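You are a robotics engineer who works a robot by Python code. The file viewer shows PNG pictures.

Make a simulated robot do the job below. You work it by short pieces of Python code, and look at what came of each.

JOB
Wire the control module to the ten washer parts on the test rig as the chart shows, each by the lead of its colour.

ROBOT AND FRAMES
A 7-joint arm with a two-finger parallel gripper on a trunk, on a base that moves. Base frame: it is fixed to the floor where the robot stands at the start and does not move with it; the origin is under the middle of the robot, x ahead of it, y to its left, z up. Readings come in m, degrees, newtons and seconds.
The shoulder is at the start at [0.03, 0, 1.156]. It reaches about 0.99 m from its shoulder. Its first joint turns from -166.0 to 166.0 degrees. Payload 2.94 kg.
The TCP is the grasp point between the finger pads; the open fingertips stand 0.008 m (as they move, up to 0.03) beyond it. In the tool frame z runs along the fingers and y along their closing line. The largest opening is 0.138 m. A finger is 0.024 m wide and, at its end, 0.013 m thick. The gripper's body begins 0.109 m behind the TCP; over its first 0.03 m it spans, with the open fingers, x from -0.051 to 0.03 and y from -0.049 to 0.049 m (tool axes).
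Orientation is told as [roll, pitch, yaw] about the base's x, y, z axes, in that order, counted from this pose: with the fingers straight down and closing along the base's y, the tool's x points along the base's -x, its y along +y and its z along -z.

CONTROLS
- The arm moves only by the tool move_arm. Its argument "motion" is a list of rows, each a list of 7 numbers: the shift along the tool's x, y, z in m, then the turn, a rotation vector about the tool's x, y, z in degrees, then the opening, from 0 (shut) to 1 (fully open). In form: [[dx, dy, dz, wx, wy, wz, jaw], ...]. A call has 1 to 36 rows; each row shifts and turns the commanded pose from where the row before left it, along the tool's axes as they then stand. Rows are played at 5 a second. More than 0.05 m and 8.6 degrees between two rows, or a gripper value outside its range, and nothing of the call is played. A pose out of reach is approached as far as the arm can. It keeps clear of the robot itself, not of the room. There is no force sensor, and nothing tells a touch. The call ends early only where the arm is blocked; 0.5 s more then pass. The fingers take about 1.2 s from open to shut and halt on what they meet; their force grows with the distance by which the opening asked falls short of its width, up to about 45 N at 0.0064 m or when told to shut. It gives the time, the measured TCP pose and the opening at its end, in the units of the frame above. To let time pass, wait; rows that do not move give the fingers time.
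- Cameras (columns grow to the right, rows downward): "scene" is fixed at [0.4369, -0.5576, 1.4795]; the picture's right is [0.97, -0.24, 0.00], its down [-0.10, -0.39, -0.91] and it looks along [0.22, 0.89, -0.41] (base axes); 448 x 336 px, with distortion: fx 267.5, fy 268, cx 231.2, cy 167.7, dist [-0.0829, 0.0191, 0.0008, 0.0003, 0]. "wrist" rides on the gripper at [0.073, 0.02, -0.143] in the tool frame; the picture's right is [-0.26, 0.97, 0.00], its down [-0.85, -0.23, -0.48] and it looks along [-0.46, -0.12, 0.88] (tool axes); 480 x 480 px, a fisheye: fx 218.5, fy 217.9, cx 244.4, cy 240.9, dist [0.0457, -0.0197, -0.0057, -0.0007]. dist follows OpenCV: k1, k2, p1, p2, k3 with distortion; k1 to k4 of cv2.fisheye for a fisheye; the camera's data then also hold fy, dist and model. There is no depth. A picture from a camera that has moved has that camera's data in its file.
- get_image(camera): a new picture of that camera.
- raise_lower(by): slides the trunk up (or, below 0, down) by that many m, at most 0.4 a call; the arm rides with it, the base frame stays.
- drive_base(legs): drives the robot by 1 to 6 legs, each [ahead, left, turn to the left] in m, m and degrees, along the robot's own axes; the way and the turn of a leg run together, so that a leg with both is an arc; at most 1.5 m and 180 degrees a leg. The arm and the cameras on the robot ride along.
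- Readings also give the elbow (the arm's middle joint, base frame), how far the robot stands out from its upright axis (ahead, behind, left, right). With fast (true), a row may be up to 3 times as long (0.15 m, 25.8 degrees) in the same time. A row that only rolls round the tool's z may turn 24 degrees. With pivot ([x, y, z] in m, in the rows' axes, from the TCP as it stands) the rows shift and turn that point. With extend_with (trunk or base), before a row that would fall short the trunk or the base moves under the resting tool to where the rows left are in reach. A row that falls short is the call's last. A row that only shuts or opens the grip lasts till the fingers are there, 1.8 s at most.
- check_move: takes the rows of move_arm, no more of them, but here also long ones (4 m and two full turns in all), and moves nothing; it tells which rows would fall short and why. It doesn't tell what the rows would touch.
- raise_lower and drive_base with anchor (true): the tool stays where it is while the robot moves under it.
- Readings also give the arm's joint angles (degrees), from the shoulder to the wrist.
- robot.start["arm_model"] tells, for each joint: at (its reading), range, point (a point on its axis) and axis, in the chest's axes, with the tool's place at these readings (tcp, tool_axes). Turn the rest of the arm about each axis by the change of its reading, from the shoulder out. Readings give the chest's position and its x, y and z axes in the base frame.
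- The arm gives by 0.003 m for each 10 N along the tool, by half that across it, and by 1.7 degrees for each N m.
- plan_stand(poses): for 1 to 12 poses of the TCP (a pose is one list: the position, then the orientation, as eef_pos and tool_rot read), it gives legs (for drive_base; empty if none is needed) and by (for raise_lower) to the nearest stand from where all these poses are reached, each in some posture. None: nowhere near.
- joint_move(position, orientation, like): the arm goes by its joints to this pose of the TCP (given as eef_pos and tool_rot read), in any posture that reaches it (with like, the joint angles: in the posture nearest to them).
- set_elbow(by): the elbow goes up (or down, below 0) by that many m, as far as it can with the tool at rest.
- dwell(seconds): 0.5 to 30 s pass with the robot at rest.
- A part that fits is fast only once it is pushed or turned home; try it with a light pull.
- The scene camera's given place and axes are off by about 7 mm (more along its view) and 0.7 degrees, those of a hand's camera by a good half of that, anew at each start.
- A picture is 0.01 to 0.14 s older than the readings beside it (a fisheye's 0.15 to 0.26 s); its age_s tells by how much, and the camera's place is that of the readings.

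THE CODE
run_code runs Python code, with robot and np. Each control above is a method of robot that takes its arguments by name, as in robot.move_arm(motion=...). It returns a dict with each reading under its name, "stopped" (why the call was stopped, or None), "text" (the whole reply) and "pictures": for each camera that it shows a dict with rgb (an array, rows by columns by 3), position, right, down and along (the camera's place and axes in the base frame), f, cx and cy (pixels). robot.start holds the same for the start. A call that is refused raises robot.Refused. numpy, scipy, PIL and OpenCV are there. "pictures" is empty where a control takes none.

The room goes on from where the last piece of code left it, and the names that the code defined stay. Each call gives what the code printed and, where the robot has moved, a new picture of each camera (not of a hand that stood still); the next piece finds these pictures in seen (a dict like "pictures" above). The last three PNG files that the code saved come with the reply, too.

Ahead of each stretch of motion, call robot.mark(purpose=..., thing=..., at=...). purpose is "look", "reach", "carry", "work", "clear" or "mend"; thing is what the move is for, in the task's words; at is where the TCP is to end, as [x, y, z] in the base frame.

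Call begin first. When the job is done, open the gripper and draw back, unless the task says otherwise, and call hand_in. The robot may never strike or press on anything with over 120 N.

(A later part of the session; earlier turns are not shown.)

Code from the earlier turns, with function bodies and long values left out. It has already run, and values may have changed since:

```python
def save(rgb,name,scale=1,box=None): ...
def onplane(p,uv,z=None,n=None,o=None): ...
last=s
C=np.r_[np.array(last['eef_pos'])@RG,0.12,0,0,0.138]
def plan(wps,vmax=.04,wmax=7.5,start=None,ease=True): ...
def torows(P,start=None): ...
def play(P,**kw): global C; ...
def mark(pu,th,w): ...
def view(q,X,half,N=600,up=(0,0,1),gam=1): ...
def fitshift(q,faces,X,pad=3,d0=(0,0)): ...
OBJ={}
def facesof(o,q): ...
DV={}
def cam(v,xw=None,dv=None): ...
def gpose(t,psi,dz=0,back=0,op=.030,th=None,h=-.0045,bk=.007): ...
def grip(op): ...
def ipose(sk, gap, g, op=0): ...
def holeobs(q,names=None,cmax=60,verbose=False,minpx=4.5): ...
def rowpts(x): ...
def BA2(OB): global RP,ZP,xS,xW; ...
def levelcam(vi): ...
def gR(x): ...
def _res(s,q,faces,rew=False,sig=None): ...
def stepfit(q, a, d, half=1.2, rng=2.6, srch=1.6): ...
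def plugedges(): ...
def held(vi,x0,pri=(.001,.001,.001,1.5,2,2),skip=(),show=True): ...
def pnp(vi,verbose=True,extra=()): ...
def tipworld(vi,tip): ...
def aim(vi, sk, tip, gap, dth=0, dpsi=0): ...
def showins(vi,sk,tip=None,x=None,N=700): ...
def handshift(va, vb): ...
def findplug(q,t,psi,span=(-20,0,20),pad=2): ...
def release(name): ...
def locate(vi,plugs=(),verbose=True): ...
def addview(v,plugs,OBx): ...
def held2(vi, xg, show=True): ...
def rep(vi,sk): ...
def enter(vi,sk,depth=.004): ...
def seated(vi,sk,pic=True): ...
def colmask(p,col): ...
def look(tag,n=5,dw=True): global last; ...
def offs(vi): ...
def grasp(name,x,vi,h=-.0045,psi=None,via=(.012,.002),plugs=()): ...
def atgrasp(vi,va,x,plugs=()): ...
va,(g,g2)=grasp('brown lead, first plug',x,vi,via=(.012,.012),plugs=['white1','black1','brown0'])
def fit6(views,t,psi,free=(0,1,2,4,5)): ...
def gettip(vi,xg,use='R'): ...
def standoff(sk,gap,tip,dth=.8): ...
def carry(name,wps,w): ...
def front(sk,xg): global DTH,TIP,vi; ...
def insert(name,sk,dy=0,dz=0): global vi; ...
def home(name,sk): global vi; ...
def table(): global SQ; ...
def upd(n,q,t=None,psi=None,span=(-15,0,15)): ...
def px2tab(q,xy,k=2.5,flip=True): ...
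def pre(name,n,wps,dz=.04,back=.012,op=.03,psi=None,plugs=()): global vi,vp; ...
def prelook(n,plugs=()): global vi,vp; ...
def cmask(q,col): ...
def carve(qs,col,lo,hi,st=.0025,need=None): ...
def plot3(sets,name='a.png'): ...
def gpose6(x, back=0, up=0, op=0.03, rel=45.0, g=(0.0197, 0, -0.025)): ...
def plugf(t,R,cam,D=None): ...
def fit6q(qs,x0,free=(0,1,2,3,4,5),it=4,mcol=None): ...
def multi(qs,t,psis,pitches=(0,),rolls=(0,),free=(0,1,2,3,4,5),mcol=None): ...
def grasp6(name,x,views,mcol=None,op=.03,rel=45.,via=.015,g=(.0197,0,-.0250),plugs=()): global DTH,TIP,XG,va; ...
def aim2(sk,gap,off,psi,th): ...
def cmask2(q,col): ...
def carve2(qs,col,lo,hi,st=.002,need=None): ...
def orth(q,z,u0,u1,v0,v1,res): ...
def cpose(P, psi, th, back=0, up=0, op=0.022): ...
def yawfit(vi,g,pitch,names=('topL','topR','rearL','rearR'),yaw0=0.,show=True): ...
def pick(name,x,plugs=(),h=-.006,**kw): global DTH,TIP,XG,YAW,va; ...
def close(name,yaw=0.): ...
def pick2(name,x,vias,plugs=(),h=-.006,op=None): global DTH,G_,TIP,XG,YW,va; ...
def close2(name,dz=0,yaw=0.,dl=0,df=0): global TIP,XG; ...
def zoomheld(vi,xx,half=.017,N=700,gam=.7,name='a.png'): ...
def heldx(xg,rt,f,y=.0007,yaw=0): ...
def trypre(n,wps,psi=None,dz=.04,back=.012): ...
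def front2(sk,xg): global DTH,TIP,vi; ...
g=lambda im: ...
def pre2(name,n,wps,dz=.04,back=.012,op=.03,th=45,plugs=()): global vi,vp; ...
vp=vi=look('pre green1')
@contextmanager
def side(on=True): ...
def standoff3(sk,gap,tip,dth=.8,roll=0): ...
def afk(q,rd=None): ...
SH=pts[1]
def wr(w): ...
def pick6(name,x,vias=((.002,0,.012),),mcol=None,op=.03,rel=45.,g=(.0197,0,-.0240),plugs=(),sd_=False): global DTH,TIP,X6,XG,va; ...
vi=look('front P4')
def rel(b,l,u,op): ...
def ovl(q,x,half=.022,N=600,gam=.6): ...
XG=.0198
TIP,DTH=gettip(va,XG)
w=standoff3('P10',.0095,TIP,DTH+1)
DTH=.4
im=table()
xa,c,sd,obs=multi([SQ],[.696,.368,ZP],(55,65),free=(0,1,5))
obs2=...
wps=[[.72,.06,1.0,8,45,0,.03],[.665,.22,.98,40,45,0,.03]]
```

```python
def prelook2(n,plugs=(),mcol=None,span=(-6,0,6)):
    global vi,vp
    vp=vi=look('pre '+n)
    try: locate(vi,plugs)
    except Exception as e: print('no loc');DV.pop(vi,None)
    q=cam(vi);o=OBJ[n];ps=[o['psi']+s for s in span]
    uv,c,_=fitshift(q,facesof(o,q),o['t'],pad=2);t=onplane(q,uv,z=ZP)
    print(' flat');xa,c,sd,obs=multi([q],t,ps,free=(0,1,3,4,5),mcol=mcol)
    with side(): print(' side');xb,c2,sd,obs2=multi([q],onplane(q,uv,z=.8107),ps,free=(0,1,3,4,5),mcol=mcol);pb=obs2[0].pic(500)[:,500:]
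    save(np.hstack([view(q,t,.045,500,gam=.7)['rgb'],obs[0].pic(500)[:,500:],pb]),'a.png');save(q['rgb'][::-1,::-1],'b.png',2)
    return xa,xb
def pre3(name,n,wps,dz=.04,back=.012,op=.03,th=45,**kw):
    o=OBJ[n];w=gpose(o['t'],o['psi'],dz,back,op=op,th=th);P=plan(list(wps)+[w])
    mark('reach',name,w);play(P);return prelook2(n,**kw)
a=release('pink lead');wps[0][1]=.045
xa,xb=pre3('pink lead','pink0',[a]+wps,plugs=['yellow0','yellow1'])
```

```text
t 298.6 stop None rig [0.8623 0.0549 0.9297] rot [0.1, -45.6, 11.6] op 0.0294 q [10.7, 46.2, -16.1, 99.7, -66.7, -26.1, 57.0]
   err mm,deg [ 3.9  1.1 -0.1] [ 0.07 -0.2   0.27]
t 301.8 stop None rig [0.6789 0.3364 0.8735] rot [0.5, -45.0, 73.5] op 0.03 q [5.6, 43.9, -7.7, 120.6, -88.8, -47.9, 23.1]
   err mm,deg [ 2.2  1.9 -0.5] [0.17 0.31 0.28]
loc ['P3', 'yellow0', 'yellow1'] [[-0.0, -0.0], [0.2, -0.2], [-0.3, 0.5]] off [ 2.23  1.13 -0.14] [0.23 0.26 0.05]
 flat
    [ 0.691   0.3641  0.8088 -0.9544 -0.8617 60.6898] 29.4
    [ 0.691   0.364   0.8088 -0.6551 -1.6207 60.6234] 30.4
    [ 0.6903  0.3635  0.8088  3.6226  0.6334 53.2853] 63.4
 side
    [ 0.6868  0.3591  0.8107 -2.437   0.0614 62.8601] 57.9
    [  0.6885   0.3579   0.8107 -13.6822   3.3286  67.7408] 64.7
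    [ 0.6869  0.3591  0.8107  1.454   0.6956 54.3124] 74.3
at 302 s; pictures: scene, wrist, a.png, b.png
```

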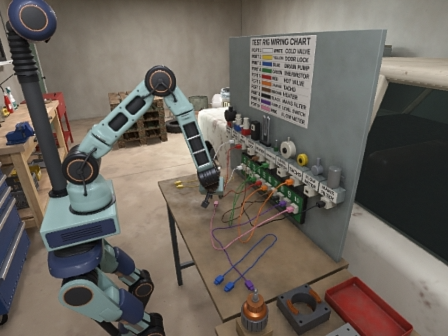

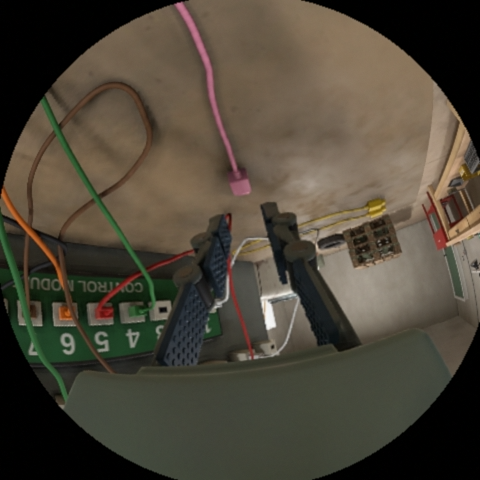

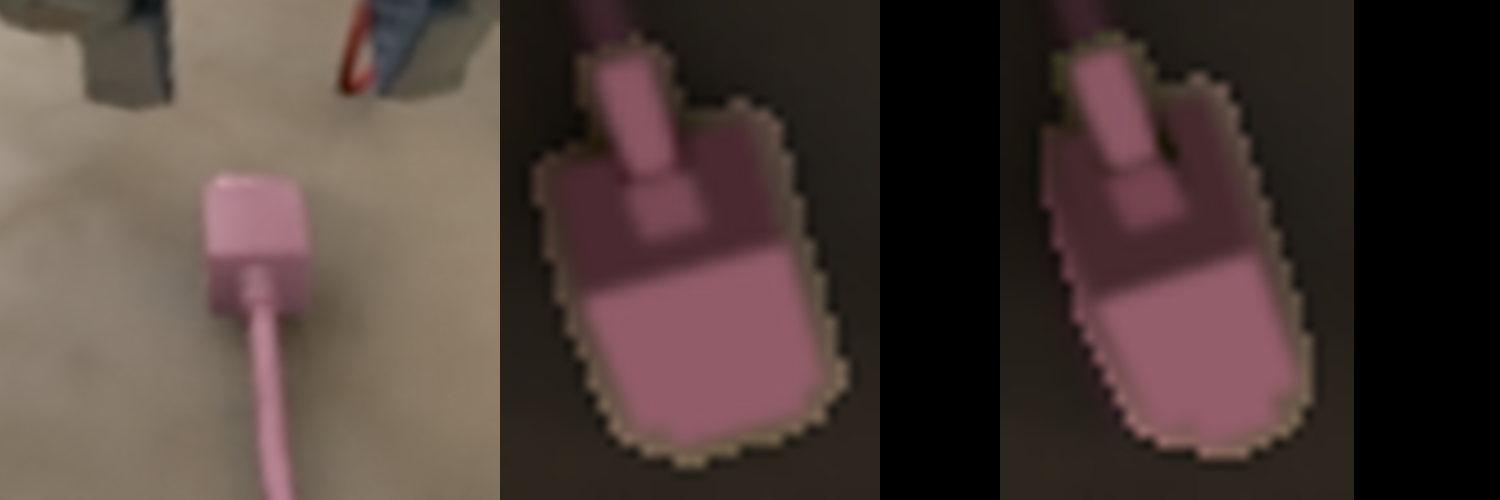

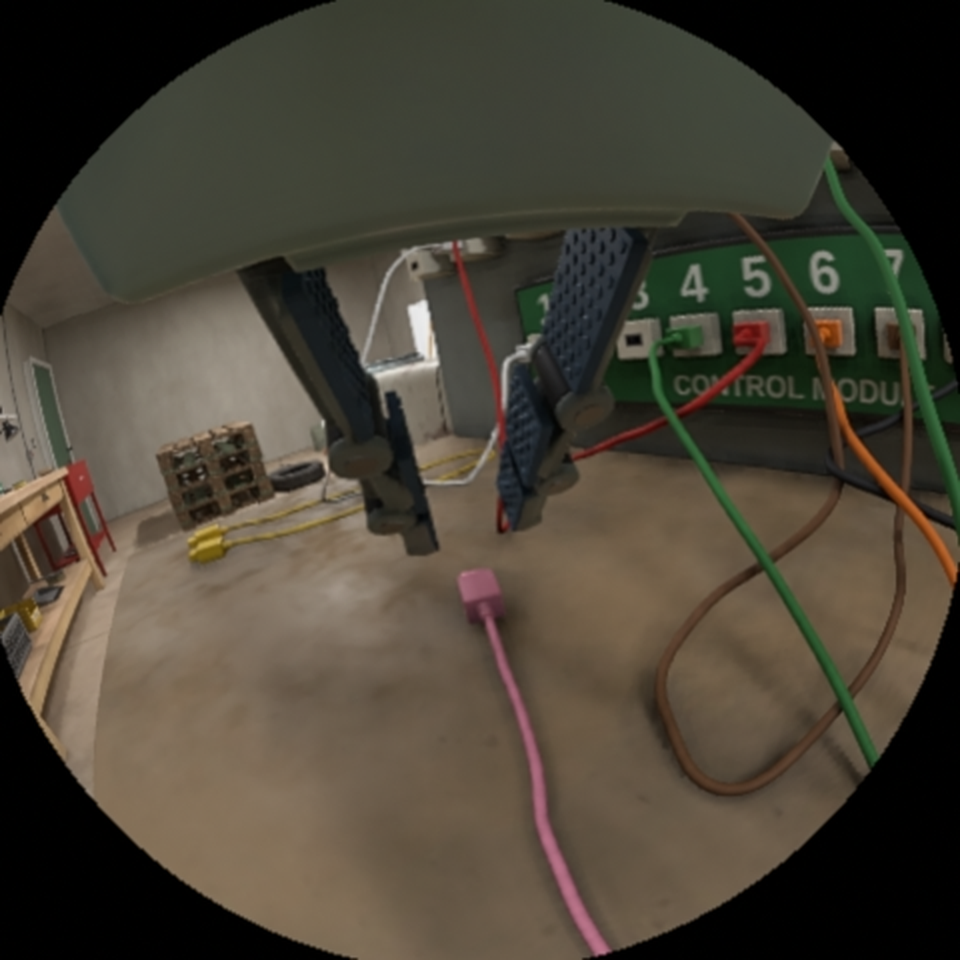

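```python
pick6('pink lead',[.6907,.3636,ZP,0,0,60.7],plugs=['yellow0','yellow1'])
xx=yawfit(va,np.array([XG,.0005,TIP[2]]),DTH)
```

```text
t 303.6 stop None rig [0.6814 0.3459 0.8317] rot [-0.2, -44.9, 72.7] op 0.03 q [5.5, 50.1, -5.7, 119.4, -80.6, -46.6, 15.6]
   err mm,deg [ 2.6  0.7 -0.3] [-0.16 -0.08  0.46]
loc ['yellow0', 'yellow1'] [[0.2, -1.8], [-0.4, 0.8]] off [ 2.45 -0.41  0.93] [-0.12 -0.3   0.32]
plug [ 0.6922  0.3644  0.8088 -0.2331  0.0964 60.5002] 39 in jaws [ 22.4   0.1 -24.1] from pre [ 21.    1.  -24.1] rpy [ 0.1  0.1 -0.5]
   x by z reading 19.9
   x by size [ 16.3   0.8 -21.6] 37
rearTop 1.85 (snr 17) bottom 2.95 (2) front/nose 1.50 (18) frontR 1.50 (25); nose-front 0.45
   pitch 0.8 tip [ 42.18   0.7  -24.04]
   y 0.41 yaw 0.4 sd 0.5 [('topL', 0.5), ('topL', 0.1), ('topL', -0.5), ('topL', -0.3), ('topR', -0.0), ('topR', 0.1), ('topR', 0.0), ('topR', 0.1), ('rearL', -0.9), ('rearL', -0.0), ('rearL', -0.1), ('rearR', 0.4), ('rearR', 0.4), ('rearR', 0.2)]
at 304 s; pictures: scene, wrist, a.png, b.png
```

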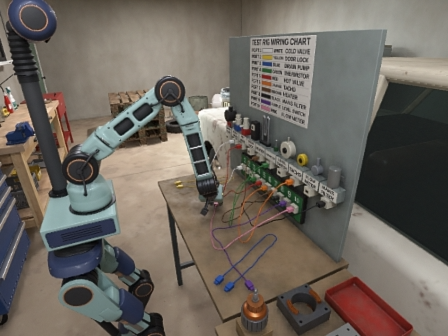

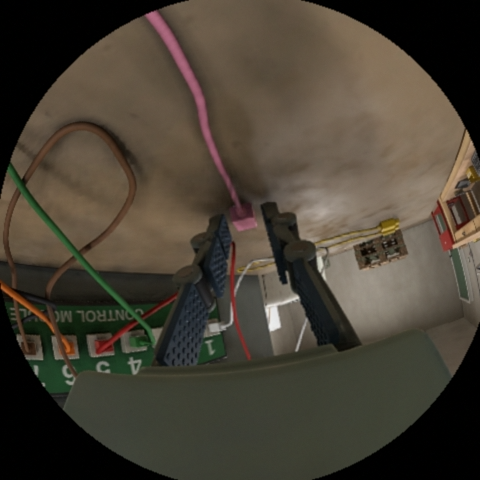

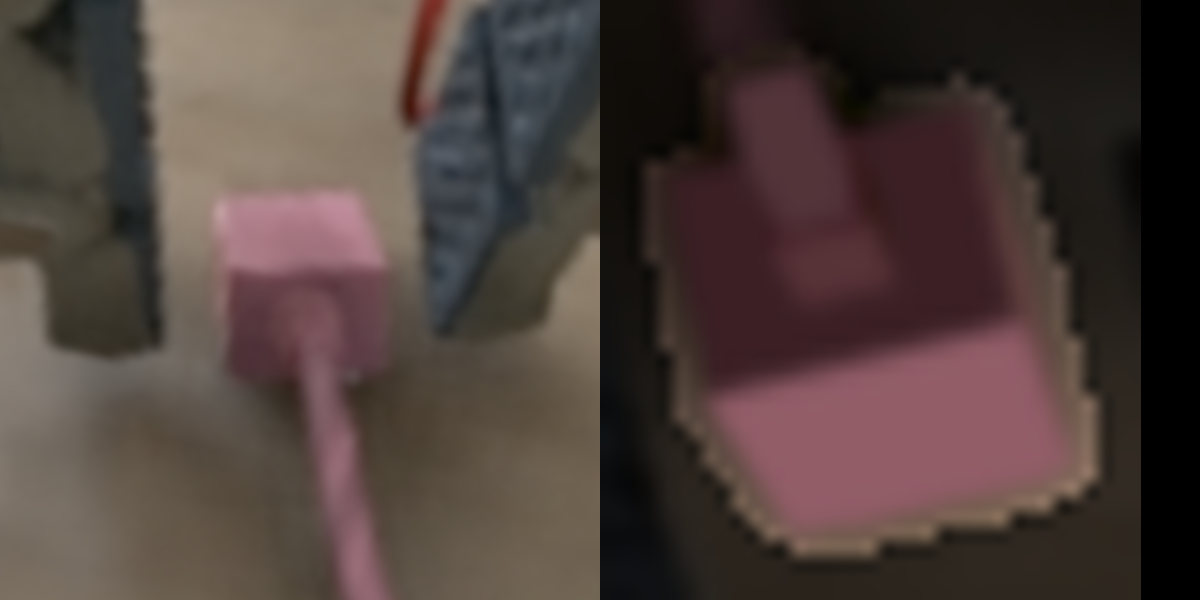

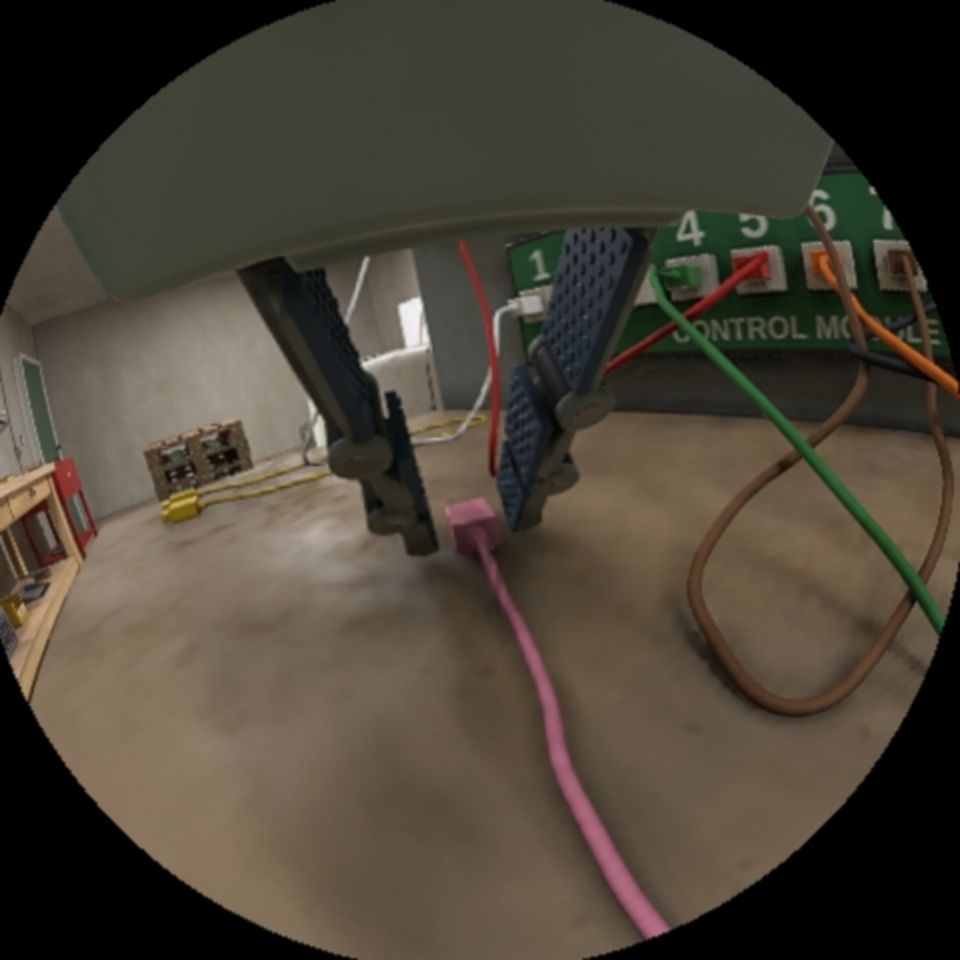

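```python
XG=.0206;TIP,DTH=gettip(va,XG)
close2('pink lead')
w=standoff3('flow',.0105,TIP,DTH+.7)
r=carry('pink lead',[[.675,.335,.87,58,45,0,0],[.675,.22,1.02,35,45,0,0],[.70,.06,1.07,8,45.5,0,0],[.77,-.018,1.055,0,46,0,0]],w)
front2('flow',XG)
```

```text
rearTop 2.05 (snr 16) bottom 2.15 (2) front/nose 1.65 (19) frontR 1.65 (28); nose-front 0.46
   pitch 1.0 tip [ 41.7    0.7  -23.91]
t 305.1 stop None rig [0.6814 0.3459 0.8318] rot [-0.2, -44.9, 72.7] op 0.0179 q [5.5, 50.1, -5.7, 119.5, -80.6, -46.5, 15.7]
   err mm,deg [ 2.6  0.7 -0.2] [-0.16 -0.08  0.46]
opening 0.0179
t 309.3 stop None rig [ 0.829  -0.0218  1.0498] rot [0.2, -46.6, 11.6] op 0.0179 q [15.2, 34.9, -23.0, 97.9, -94.8, -33.9, 80.8]
   err mm,deg [2.7 2.  0.2] [0.14 0.07 0.35]
pnp ['level'] rms 0.02 off [2.34 1.82 0.87] [ 0.09 -0.16  0.28]
rearTop 2.05 (snr 17) bottom 3.05 (8) front/nose 1.55 (31) frontR 1.90 (9); nose-front 0.46
   pitch 0.4 tip [ 41.7    0.7  -23.56]
   TIP [-9.91  1.06  1.34]
   before [ 41.7    0.7  -23.91] 1.0
at 310 s; pictures: scene, wrist, a.png, b.png, c.png
```

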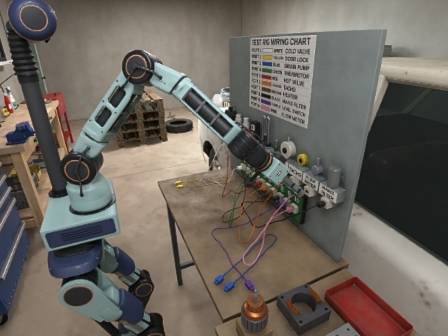

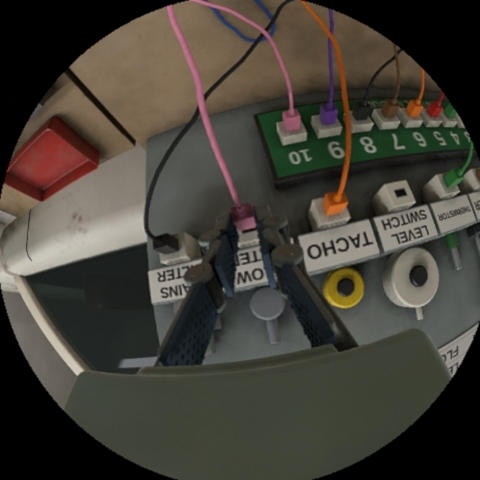

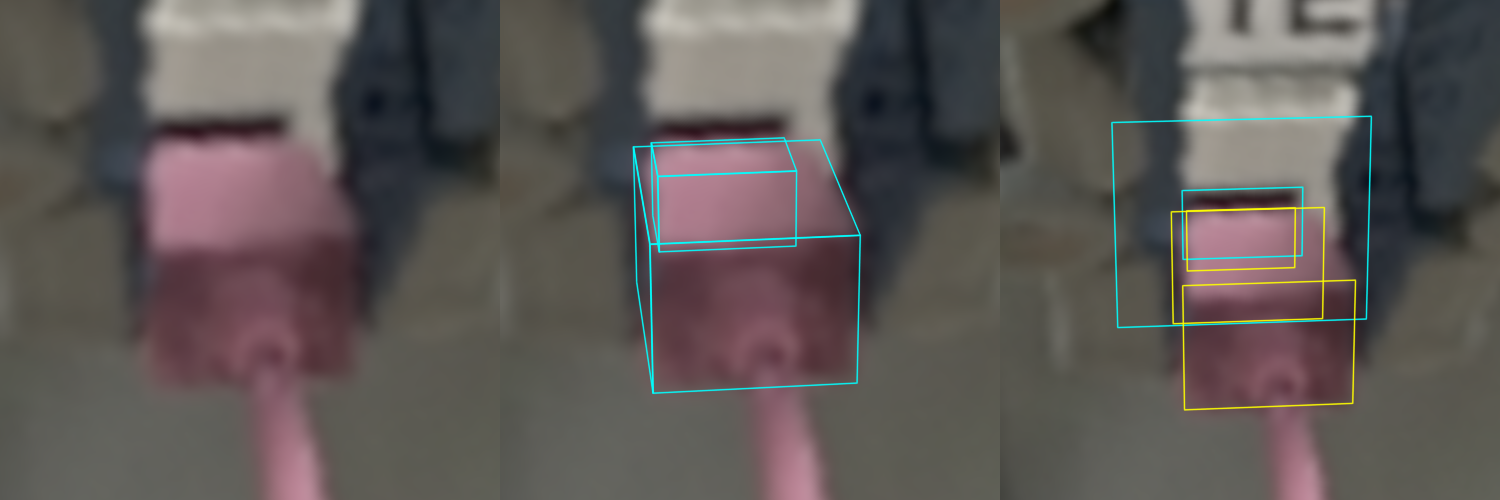

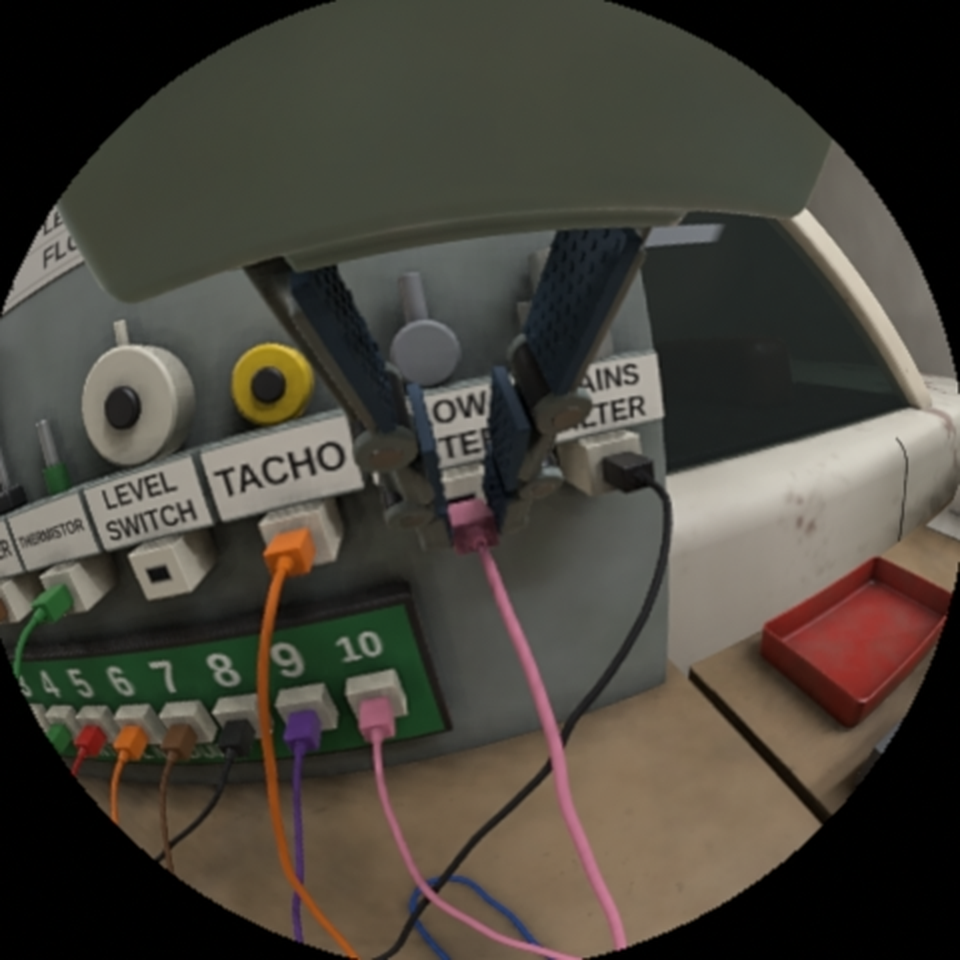

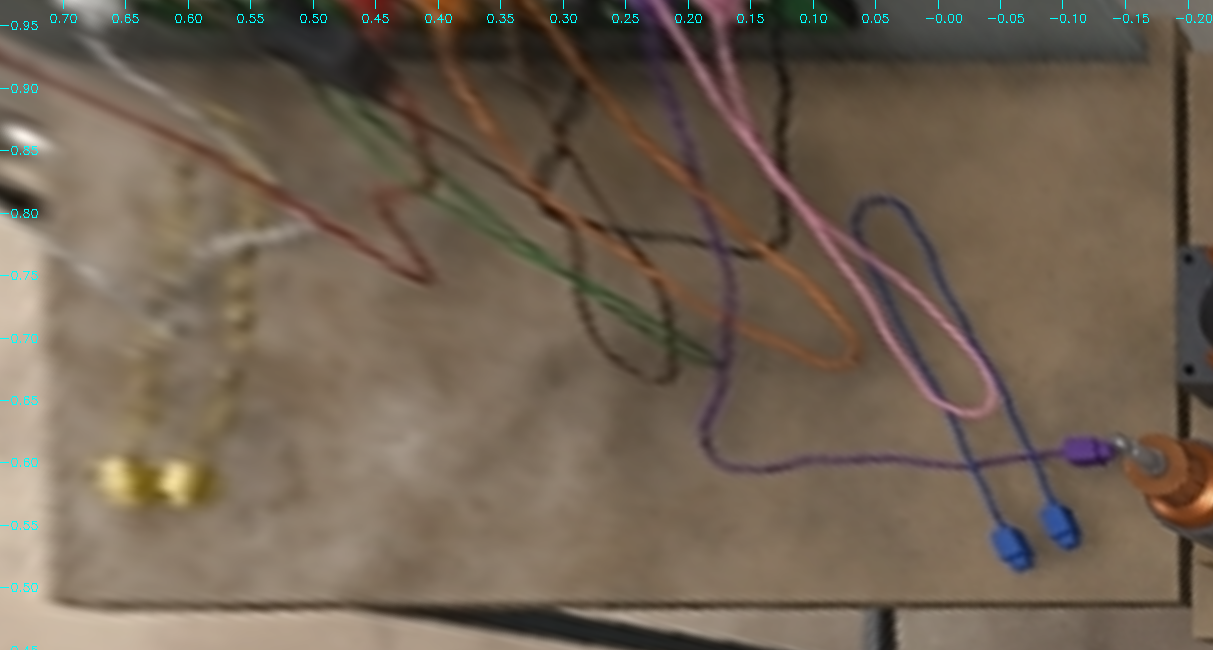

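```python
DTH=.9;TIP[2]=-.0237
ok=insert('pink lead','flow',dz=-.0001)
```

```text
t 311.3 stop None rig [ 0.8435 -0.0227  1.0501] rot [0.2, -45.7, 11.6] op 0.0179 q [14.1, 37.2, -24.0, 93.7, -98.9, -34.5, 86.7]
   err mm,deg [-0.6  2.2  1.2] [0.14 0.2  0.34]
pnp ['level'] rms 0.01 off [-0.61  1.6   1.12] [0.12 0.19 0.33]
   TIP [ 4.41 -0.17 -0.11]
t 312.7 stop None rig [ 0.8492 -0.0241  1.0505] rot [0.4, -44.9, 11.5] op 0.0179 q [13.5, 38.3, -24.8, 91.6, -101.0, -35.1, 89.8]
   err mm,deg [-6.7  0.7  1.6] [0.28 1.   0.38]
pnp ['level'] rms 0.01 off [-6.21  2.09  1.18] [0.32 0.95 0.44]
   TIP [10.28  0.48 -0.59]
t 313.9 stop None rig [ 0.8488 -0.0239  1.05  ] rot [0.1, -45.6, 11.6] op 0.0179 q [13.8, 37.6, -24.2, 93.0, -99.0, -34.4, 87.3]
   err mm,deg [2.3 0.9 1.1] [0.07 0.3  0.27]
pnp ['level'] rms 0.0 off [2.23 2.02 1.33] [-0.05  0.08  0.24]
   TIP [9.66 0.12 0.18]
rearTop 2.05 (snr 17) bottom 3.05 (8) front/nose 1.55 (21) frontR 3.00 (8); nose-front 0.46
CHECK
at 314 s; pictures: scene, wrist, a.png
```

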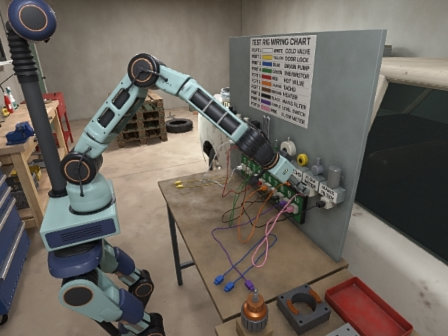

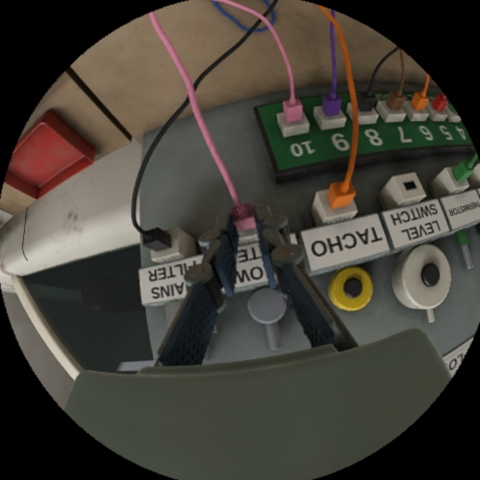

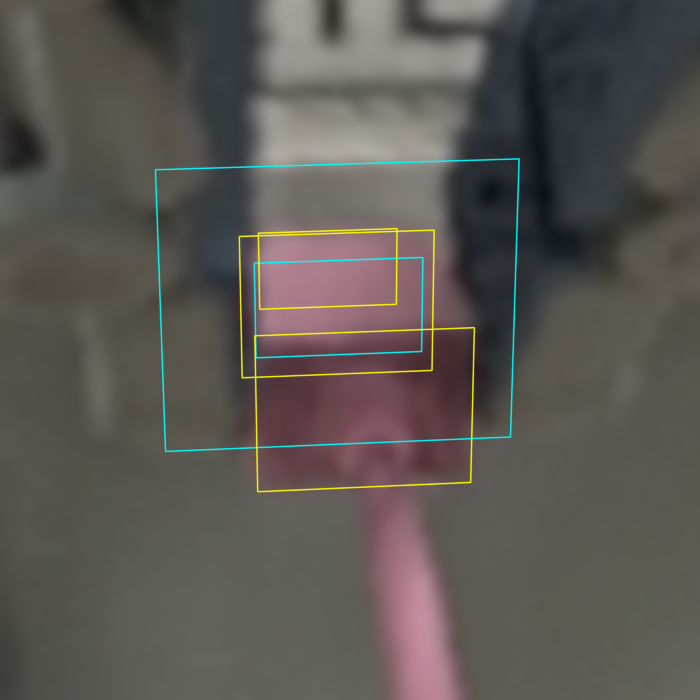

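```python
w=C+[-.002,0,0,0,0,0,0];mark('work','light pull: pink lead',w);play([w])
vi=look('pull flow',3);pnp(vi);rep(vi,'flow');held2(vi,[TIP[0]-.0211,0,-.0254])
im=table();save(im,'c.png')
s1=seated(vi,'therm');s2=seated(vi,'P10');s3=seated(vi,'P6');s4=seated(vi,'P9');save(np.vstack([np.hstack([s1,s2]),np.hstack([s3,s4])]),'a.png')
```

```text
t 314.7 stop None rig [ 0.8494 -0.023   1.049 ] rot [0.2, -45.8, 11.5] op 0.0179 q [13.9, 37.5, -24.0, 93.2, -98.7, -34.2, 86.9]
   err mm,deg [4.9 1.8 0.1] [0.14 0.1  0.24]
pnp ['level'] rms 0.01 off [3.41 1.51 1.21] [0.08 0.01 0.17]
   TIP [ 8.87 -0.39  0.12]
rearTop 2.05 (snr 17) bottom 3.05 (8) front/nose 1.50 (19) frontR 2.85 (9); nose-front 0.46
seat therm gap mm [2.1] +- [0.2] 78
seat P10 gap mm [1.] +- [0.1] 64
seat P6 gap mm [1.5] +- [0.2] 67
seat P9 gap mm [1.3] +- [0.1] 13
at 315 s; pictures: scene, wrist, c.png, a.png
```

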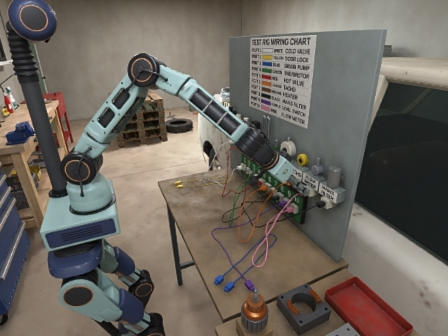

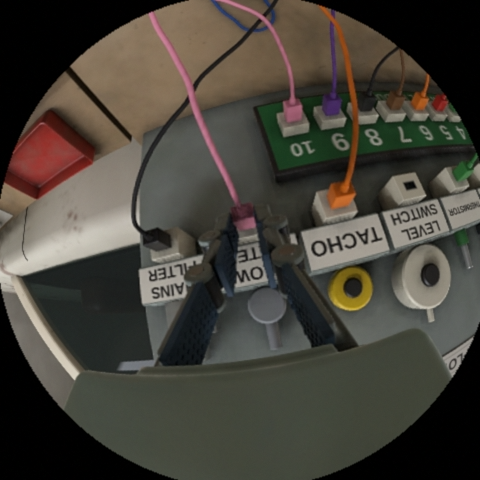

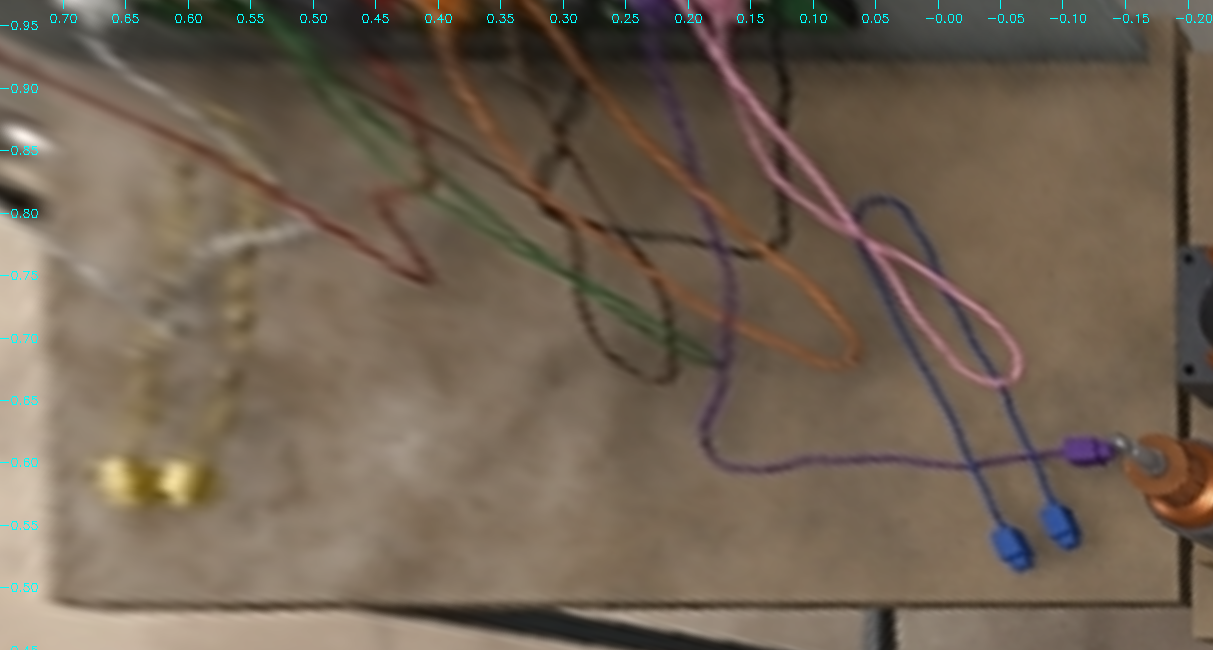

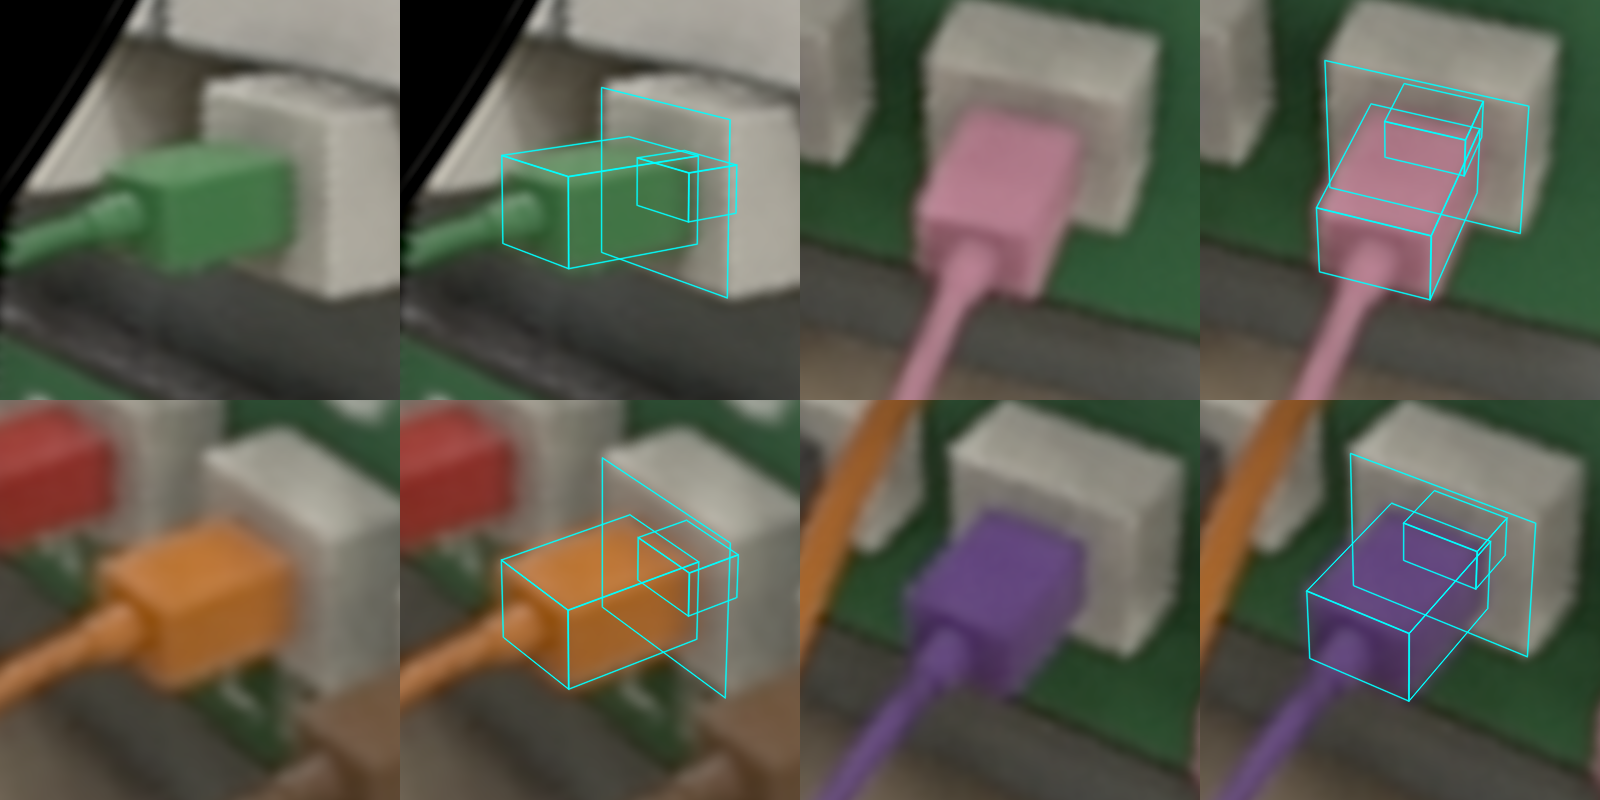

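```python
OBJ['blue0'].update(t=np.array([.5333,-.058,ZP]),psi=206.);OBJ['blue1'].update(t=np.array([.5513,-.0968,ZP]),psi=205.)
def ck(wps,show=True):
    P=plan(wps,vmax=.05,wmax=8.5);k=int(np.ceil(len(P)/36));Q=P[::-1][::k][::-1];r=robot.check_move(motion=torows(Q));t=r['text']
    if 'every row' not in t:
        import re;m=re.search(r'row (\d+)',t);print('first bad',Q[int(m.group(1))-1].round(2))
    print(len(P),t[:600])
a0=C+[-.04,0,.035,0,0,0,0];o=OBJ['blue0']
for sg,psi in((1,206),(-1,-154)):
    w=gpose(o['t'],psi,.04,.012,th=41);wg=gpose(o['t'],psi,th=41)
    ck([a0,[.70,-.02,1.08,sg*20,45,0,.03],[.61,-.02,1.04,sg*90,42,0,.03],[.57,-.04,.95,psi-sg*30,41,0,.03],w,wg])
```

```text
28 every row is in reach
22 every row is in reach
at 315 s; pictures: scene, wrist
```

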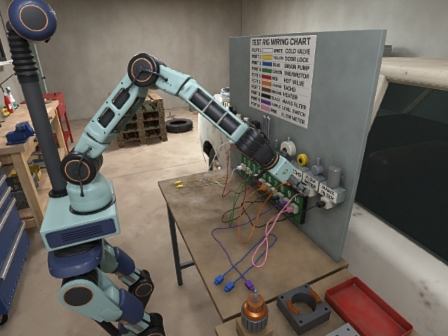

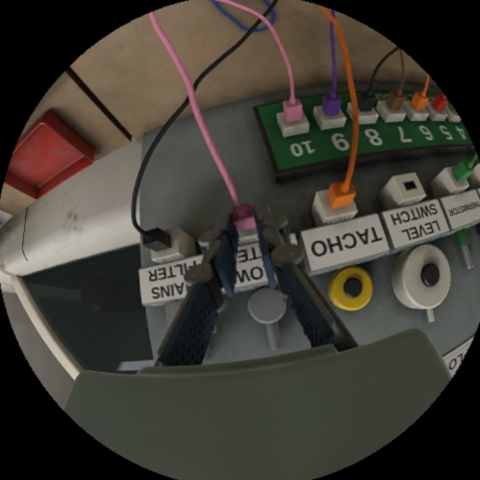

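```python
o=OBJ['blue0'];off=np.array([.003,.0015,.0006])
wg=gpose(o['t']-off,-154,th=25,h=-.0055,bk=.009);w=wg+[.003,.002,.03,0,0,0,0]
a=release('pink lead')
W=[a,[.70,-.025,1.08,-20,42,0,.03],[.60,-.04,1.03,-90,33,0,.03],[.553,-.052,.93,-140,26,0,.03],w]
P=np.vstack([plan(W),plan([wg],vmax=.015,start=w,ease=False)]);print(len(P),min(np.linalg.norm(wr(w)-SH) for w in P));r=robot.check_move(motion=torows(P));print(r['text'])
if 'every row' in r['text']:
    mark('reach','blue lead',wg);play(P);va=look('at blue0');q=cam(va)
    save(view(q,o['t'],.05,700,gam=.7)['rgb'],'a.png');save(q['rgb'][::-1,::-1],'b.png',2)
```

```text
t 315.9 stop None rig [ 0.8501 -0.0238  1.0489] rot [0.2, -45.8, 11.4] op 0.0297 q [14.0, 37.8, -24.0, 92.8, -98.6, -34.2, 87.0]
   err mm,deg [3.6 1.1 0. ] [0.14 0.1  0.14]
27 0.38919668568111154
would fall short: row 14, 15, 16, 17, 18, 19, 20, 21, 22, 23, 24 (row 14: joint 7 at its end (1 is at the shoulder); short by 0.01 m and 7.0 degrees; another posture of the arm reaches the last pose; with extend_with the robot looks for a place from which the rows are in reach)
at 316 s; pictures: scene, wrist
```

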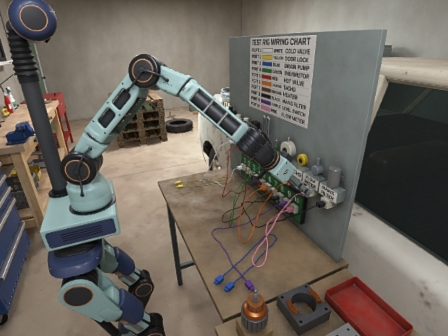

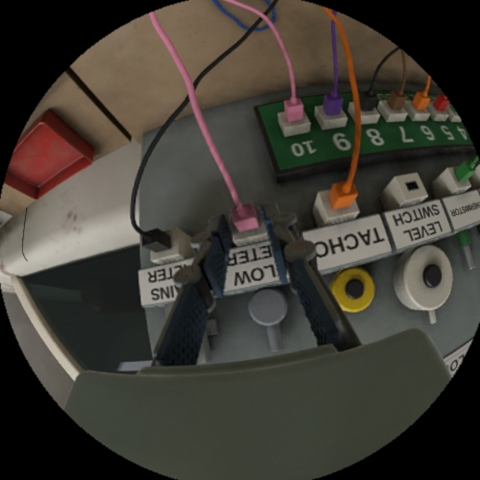

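```python
op0=OBJ['purple0']
for th in(41,35,30):
    wg=gpose(o['t']-off,-154,th=th,h=-.0055,bk=.008);w=wg+[.003,.002,.03,0,0,0,0]
    wd=gpose(np.array([.662,-.135,ZP])-off,-98,th=th,h=-.005,bk=.008)
    W=[a,[.70,-.025,1.08,-20,45,0,.03],[.61,-.03,1.04,-90,44,0,.03],[.56,-.048,.94,-135,(th+44)/2,0,.03],w,wg]
    print(th);ck(W);ck(W+[wd+[0,0,.02,0,0,0,0],wd,gpose(op0['t'],-86,.04,.012),gpose(op0['t'],-86)])
```

```text
41
22 every row is in reach
31 every row is in reach
35
22 every row is in reach
32 every row is in reach
30
22 every row is in reach
32 every row is in reach
at 316 s; pictures: scene, wrist
```

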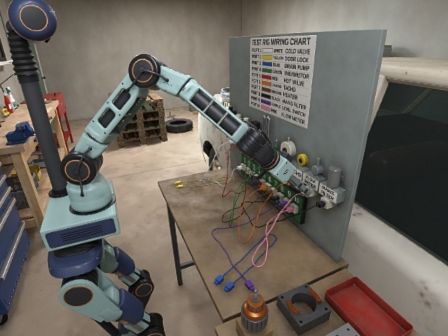

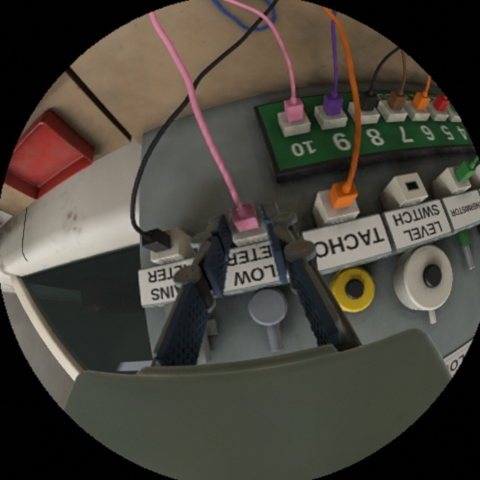

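```python
th=33;wg=gpose(o['t']-off,-154,th=th,h=-.0055,bk=.008);w=wg+[.003,.002,.03,0,0,0,0]
W=[a,[.70,-.025,1.08,-20,45,0,.03],[.61,-.03,1.04,-90,44,0,.03],[.56,-.048,.94,-135,(th+44)/2,0,.03],w]
P=np.vstack([plan(W),plan([wg],vmax=.015,start=w,ease=False)]);r=robot.check_move(motion=torows(P));print(len(P),r['text'])
if 'every row' in r['text']:
    mark('reach','blue lead',wg);play(P);va=look('at blue0');q=cam(va)
    save(view(q,o['t'],.05,700,gam=.7)['rgb'],'a.png');save(q['rgb'][::-1,::-1],'b.png',2)
```

```text
27 every row is in reach
t 321.7 stop None rig [ 0.5456 -0.0525  0.8358] rot [-0.1, -33.1, -142.3] op 0.0301 q [-3.6, 65.5, -44.2, 91.7, 16.8, 55.6, 114.9]
   err mm,deg [2.5 0.8 1.4] [0.03 0.13 0.25]
at 322 s; pictures: scene, wrist, a.png, b.png
```

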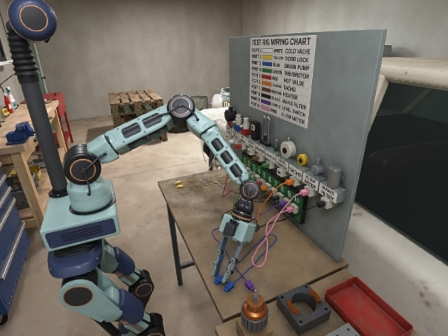

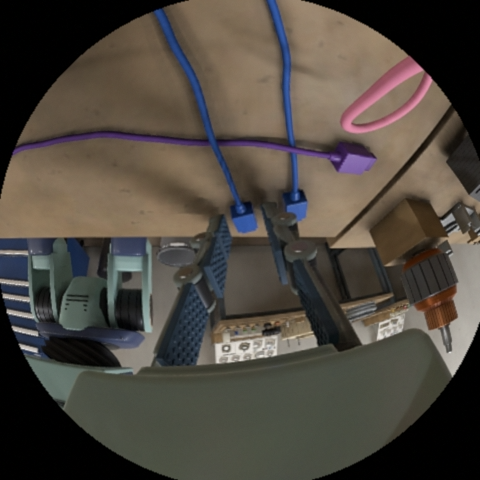

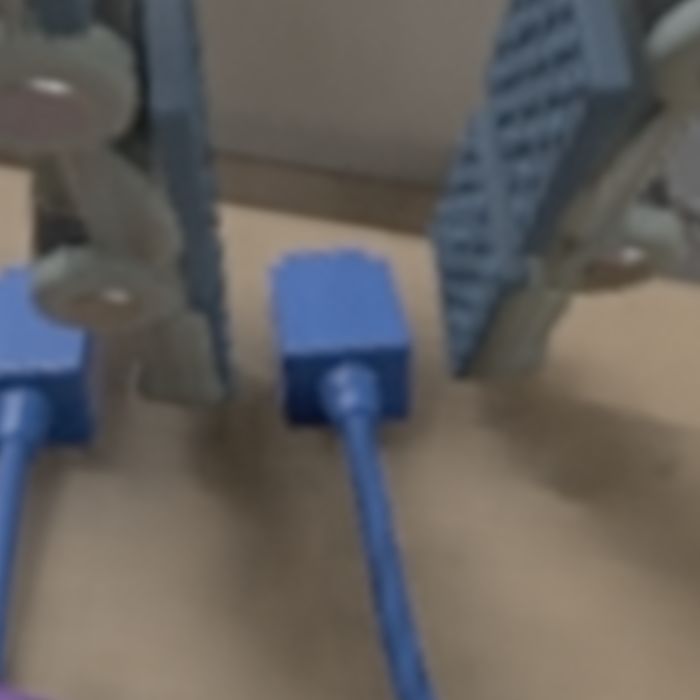

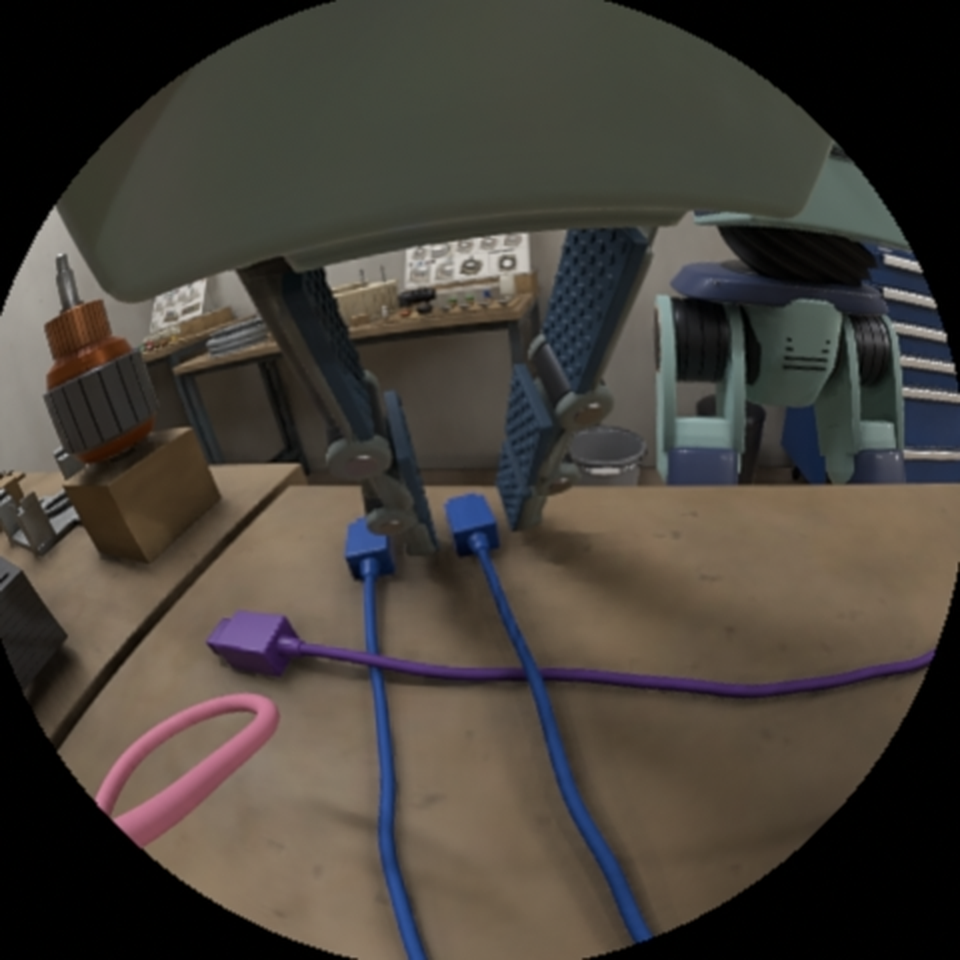

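```python
mark('reach','blue lead',C);grip(0);print(last['opening'])
gp=lambda u,v,psi,dz:gpose(np.array([u,v,ZP])-off,psi,dz,th=33,h=-.0055,bk=.008,op=0)
W=[gp(.538,-.066,-150,.022),gp(.585,-.128,-122,.034),gp(.645,-.15,-103,.024),gp(.667,-.15,-100,.008)];wd=gp(.668,-.15,-100,.0003)
P=np.vstack([plan(W,vmax=.025),plan([wd],vmax=.006,start=W[-1],ease=False)]);r=robot.check_move(motion=torows(P));print(len(P),r['text'])
if 'every row' in r['text']:
    mark('carry','blue lead',wd);play(P);va=look('down blue0');q=cam(va)
    save(view(q,[.668,-.15,ZP],.06,700,gam=.7)['rgb'],'a.png');save(q['rgb'][::-1,::-1],'b.png',2);save(table(),'c.png')
```

```text
t 323.0 stop None rig [ 0.5455 -0.0527  0.8363] rot [0.0, -33.1, -142.3] op 0.0179 q [-3.6, 65.4, -44.2, 91.8, 16.8, 55.5, 114.8]
   err mm,deg [2.3 0.6 1.9] [-0.04  0.09  0.3 ]
0.0179
12 every row is in reach
t 325.7 stop None rig [ 0.671  -0.138   0.8354] rot [0.2, -33.0, -88.5] op 0.0179 q [1.0, 63.9, -37.7, 87.5, 1.4, 28.9, 80.7]
   err mm,deg [ 3.5 -0.6  0.7] [-0.03 -0.17  0.21]
at 326 s; pictures: scene, wrist, a.png, b.png, c.png
```

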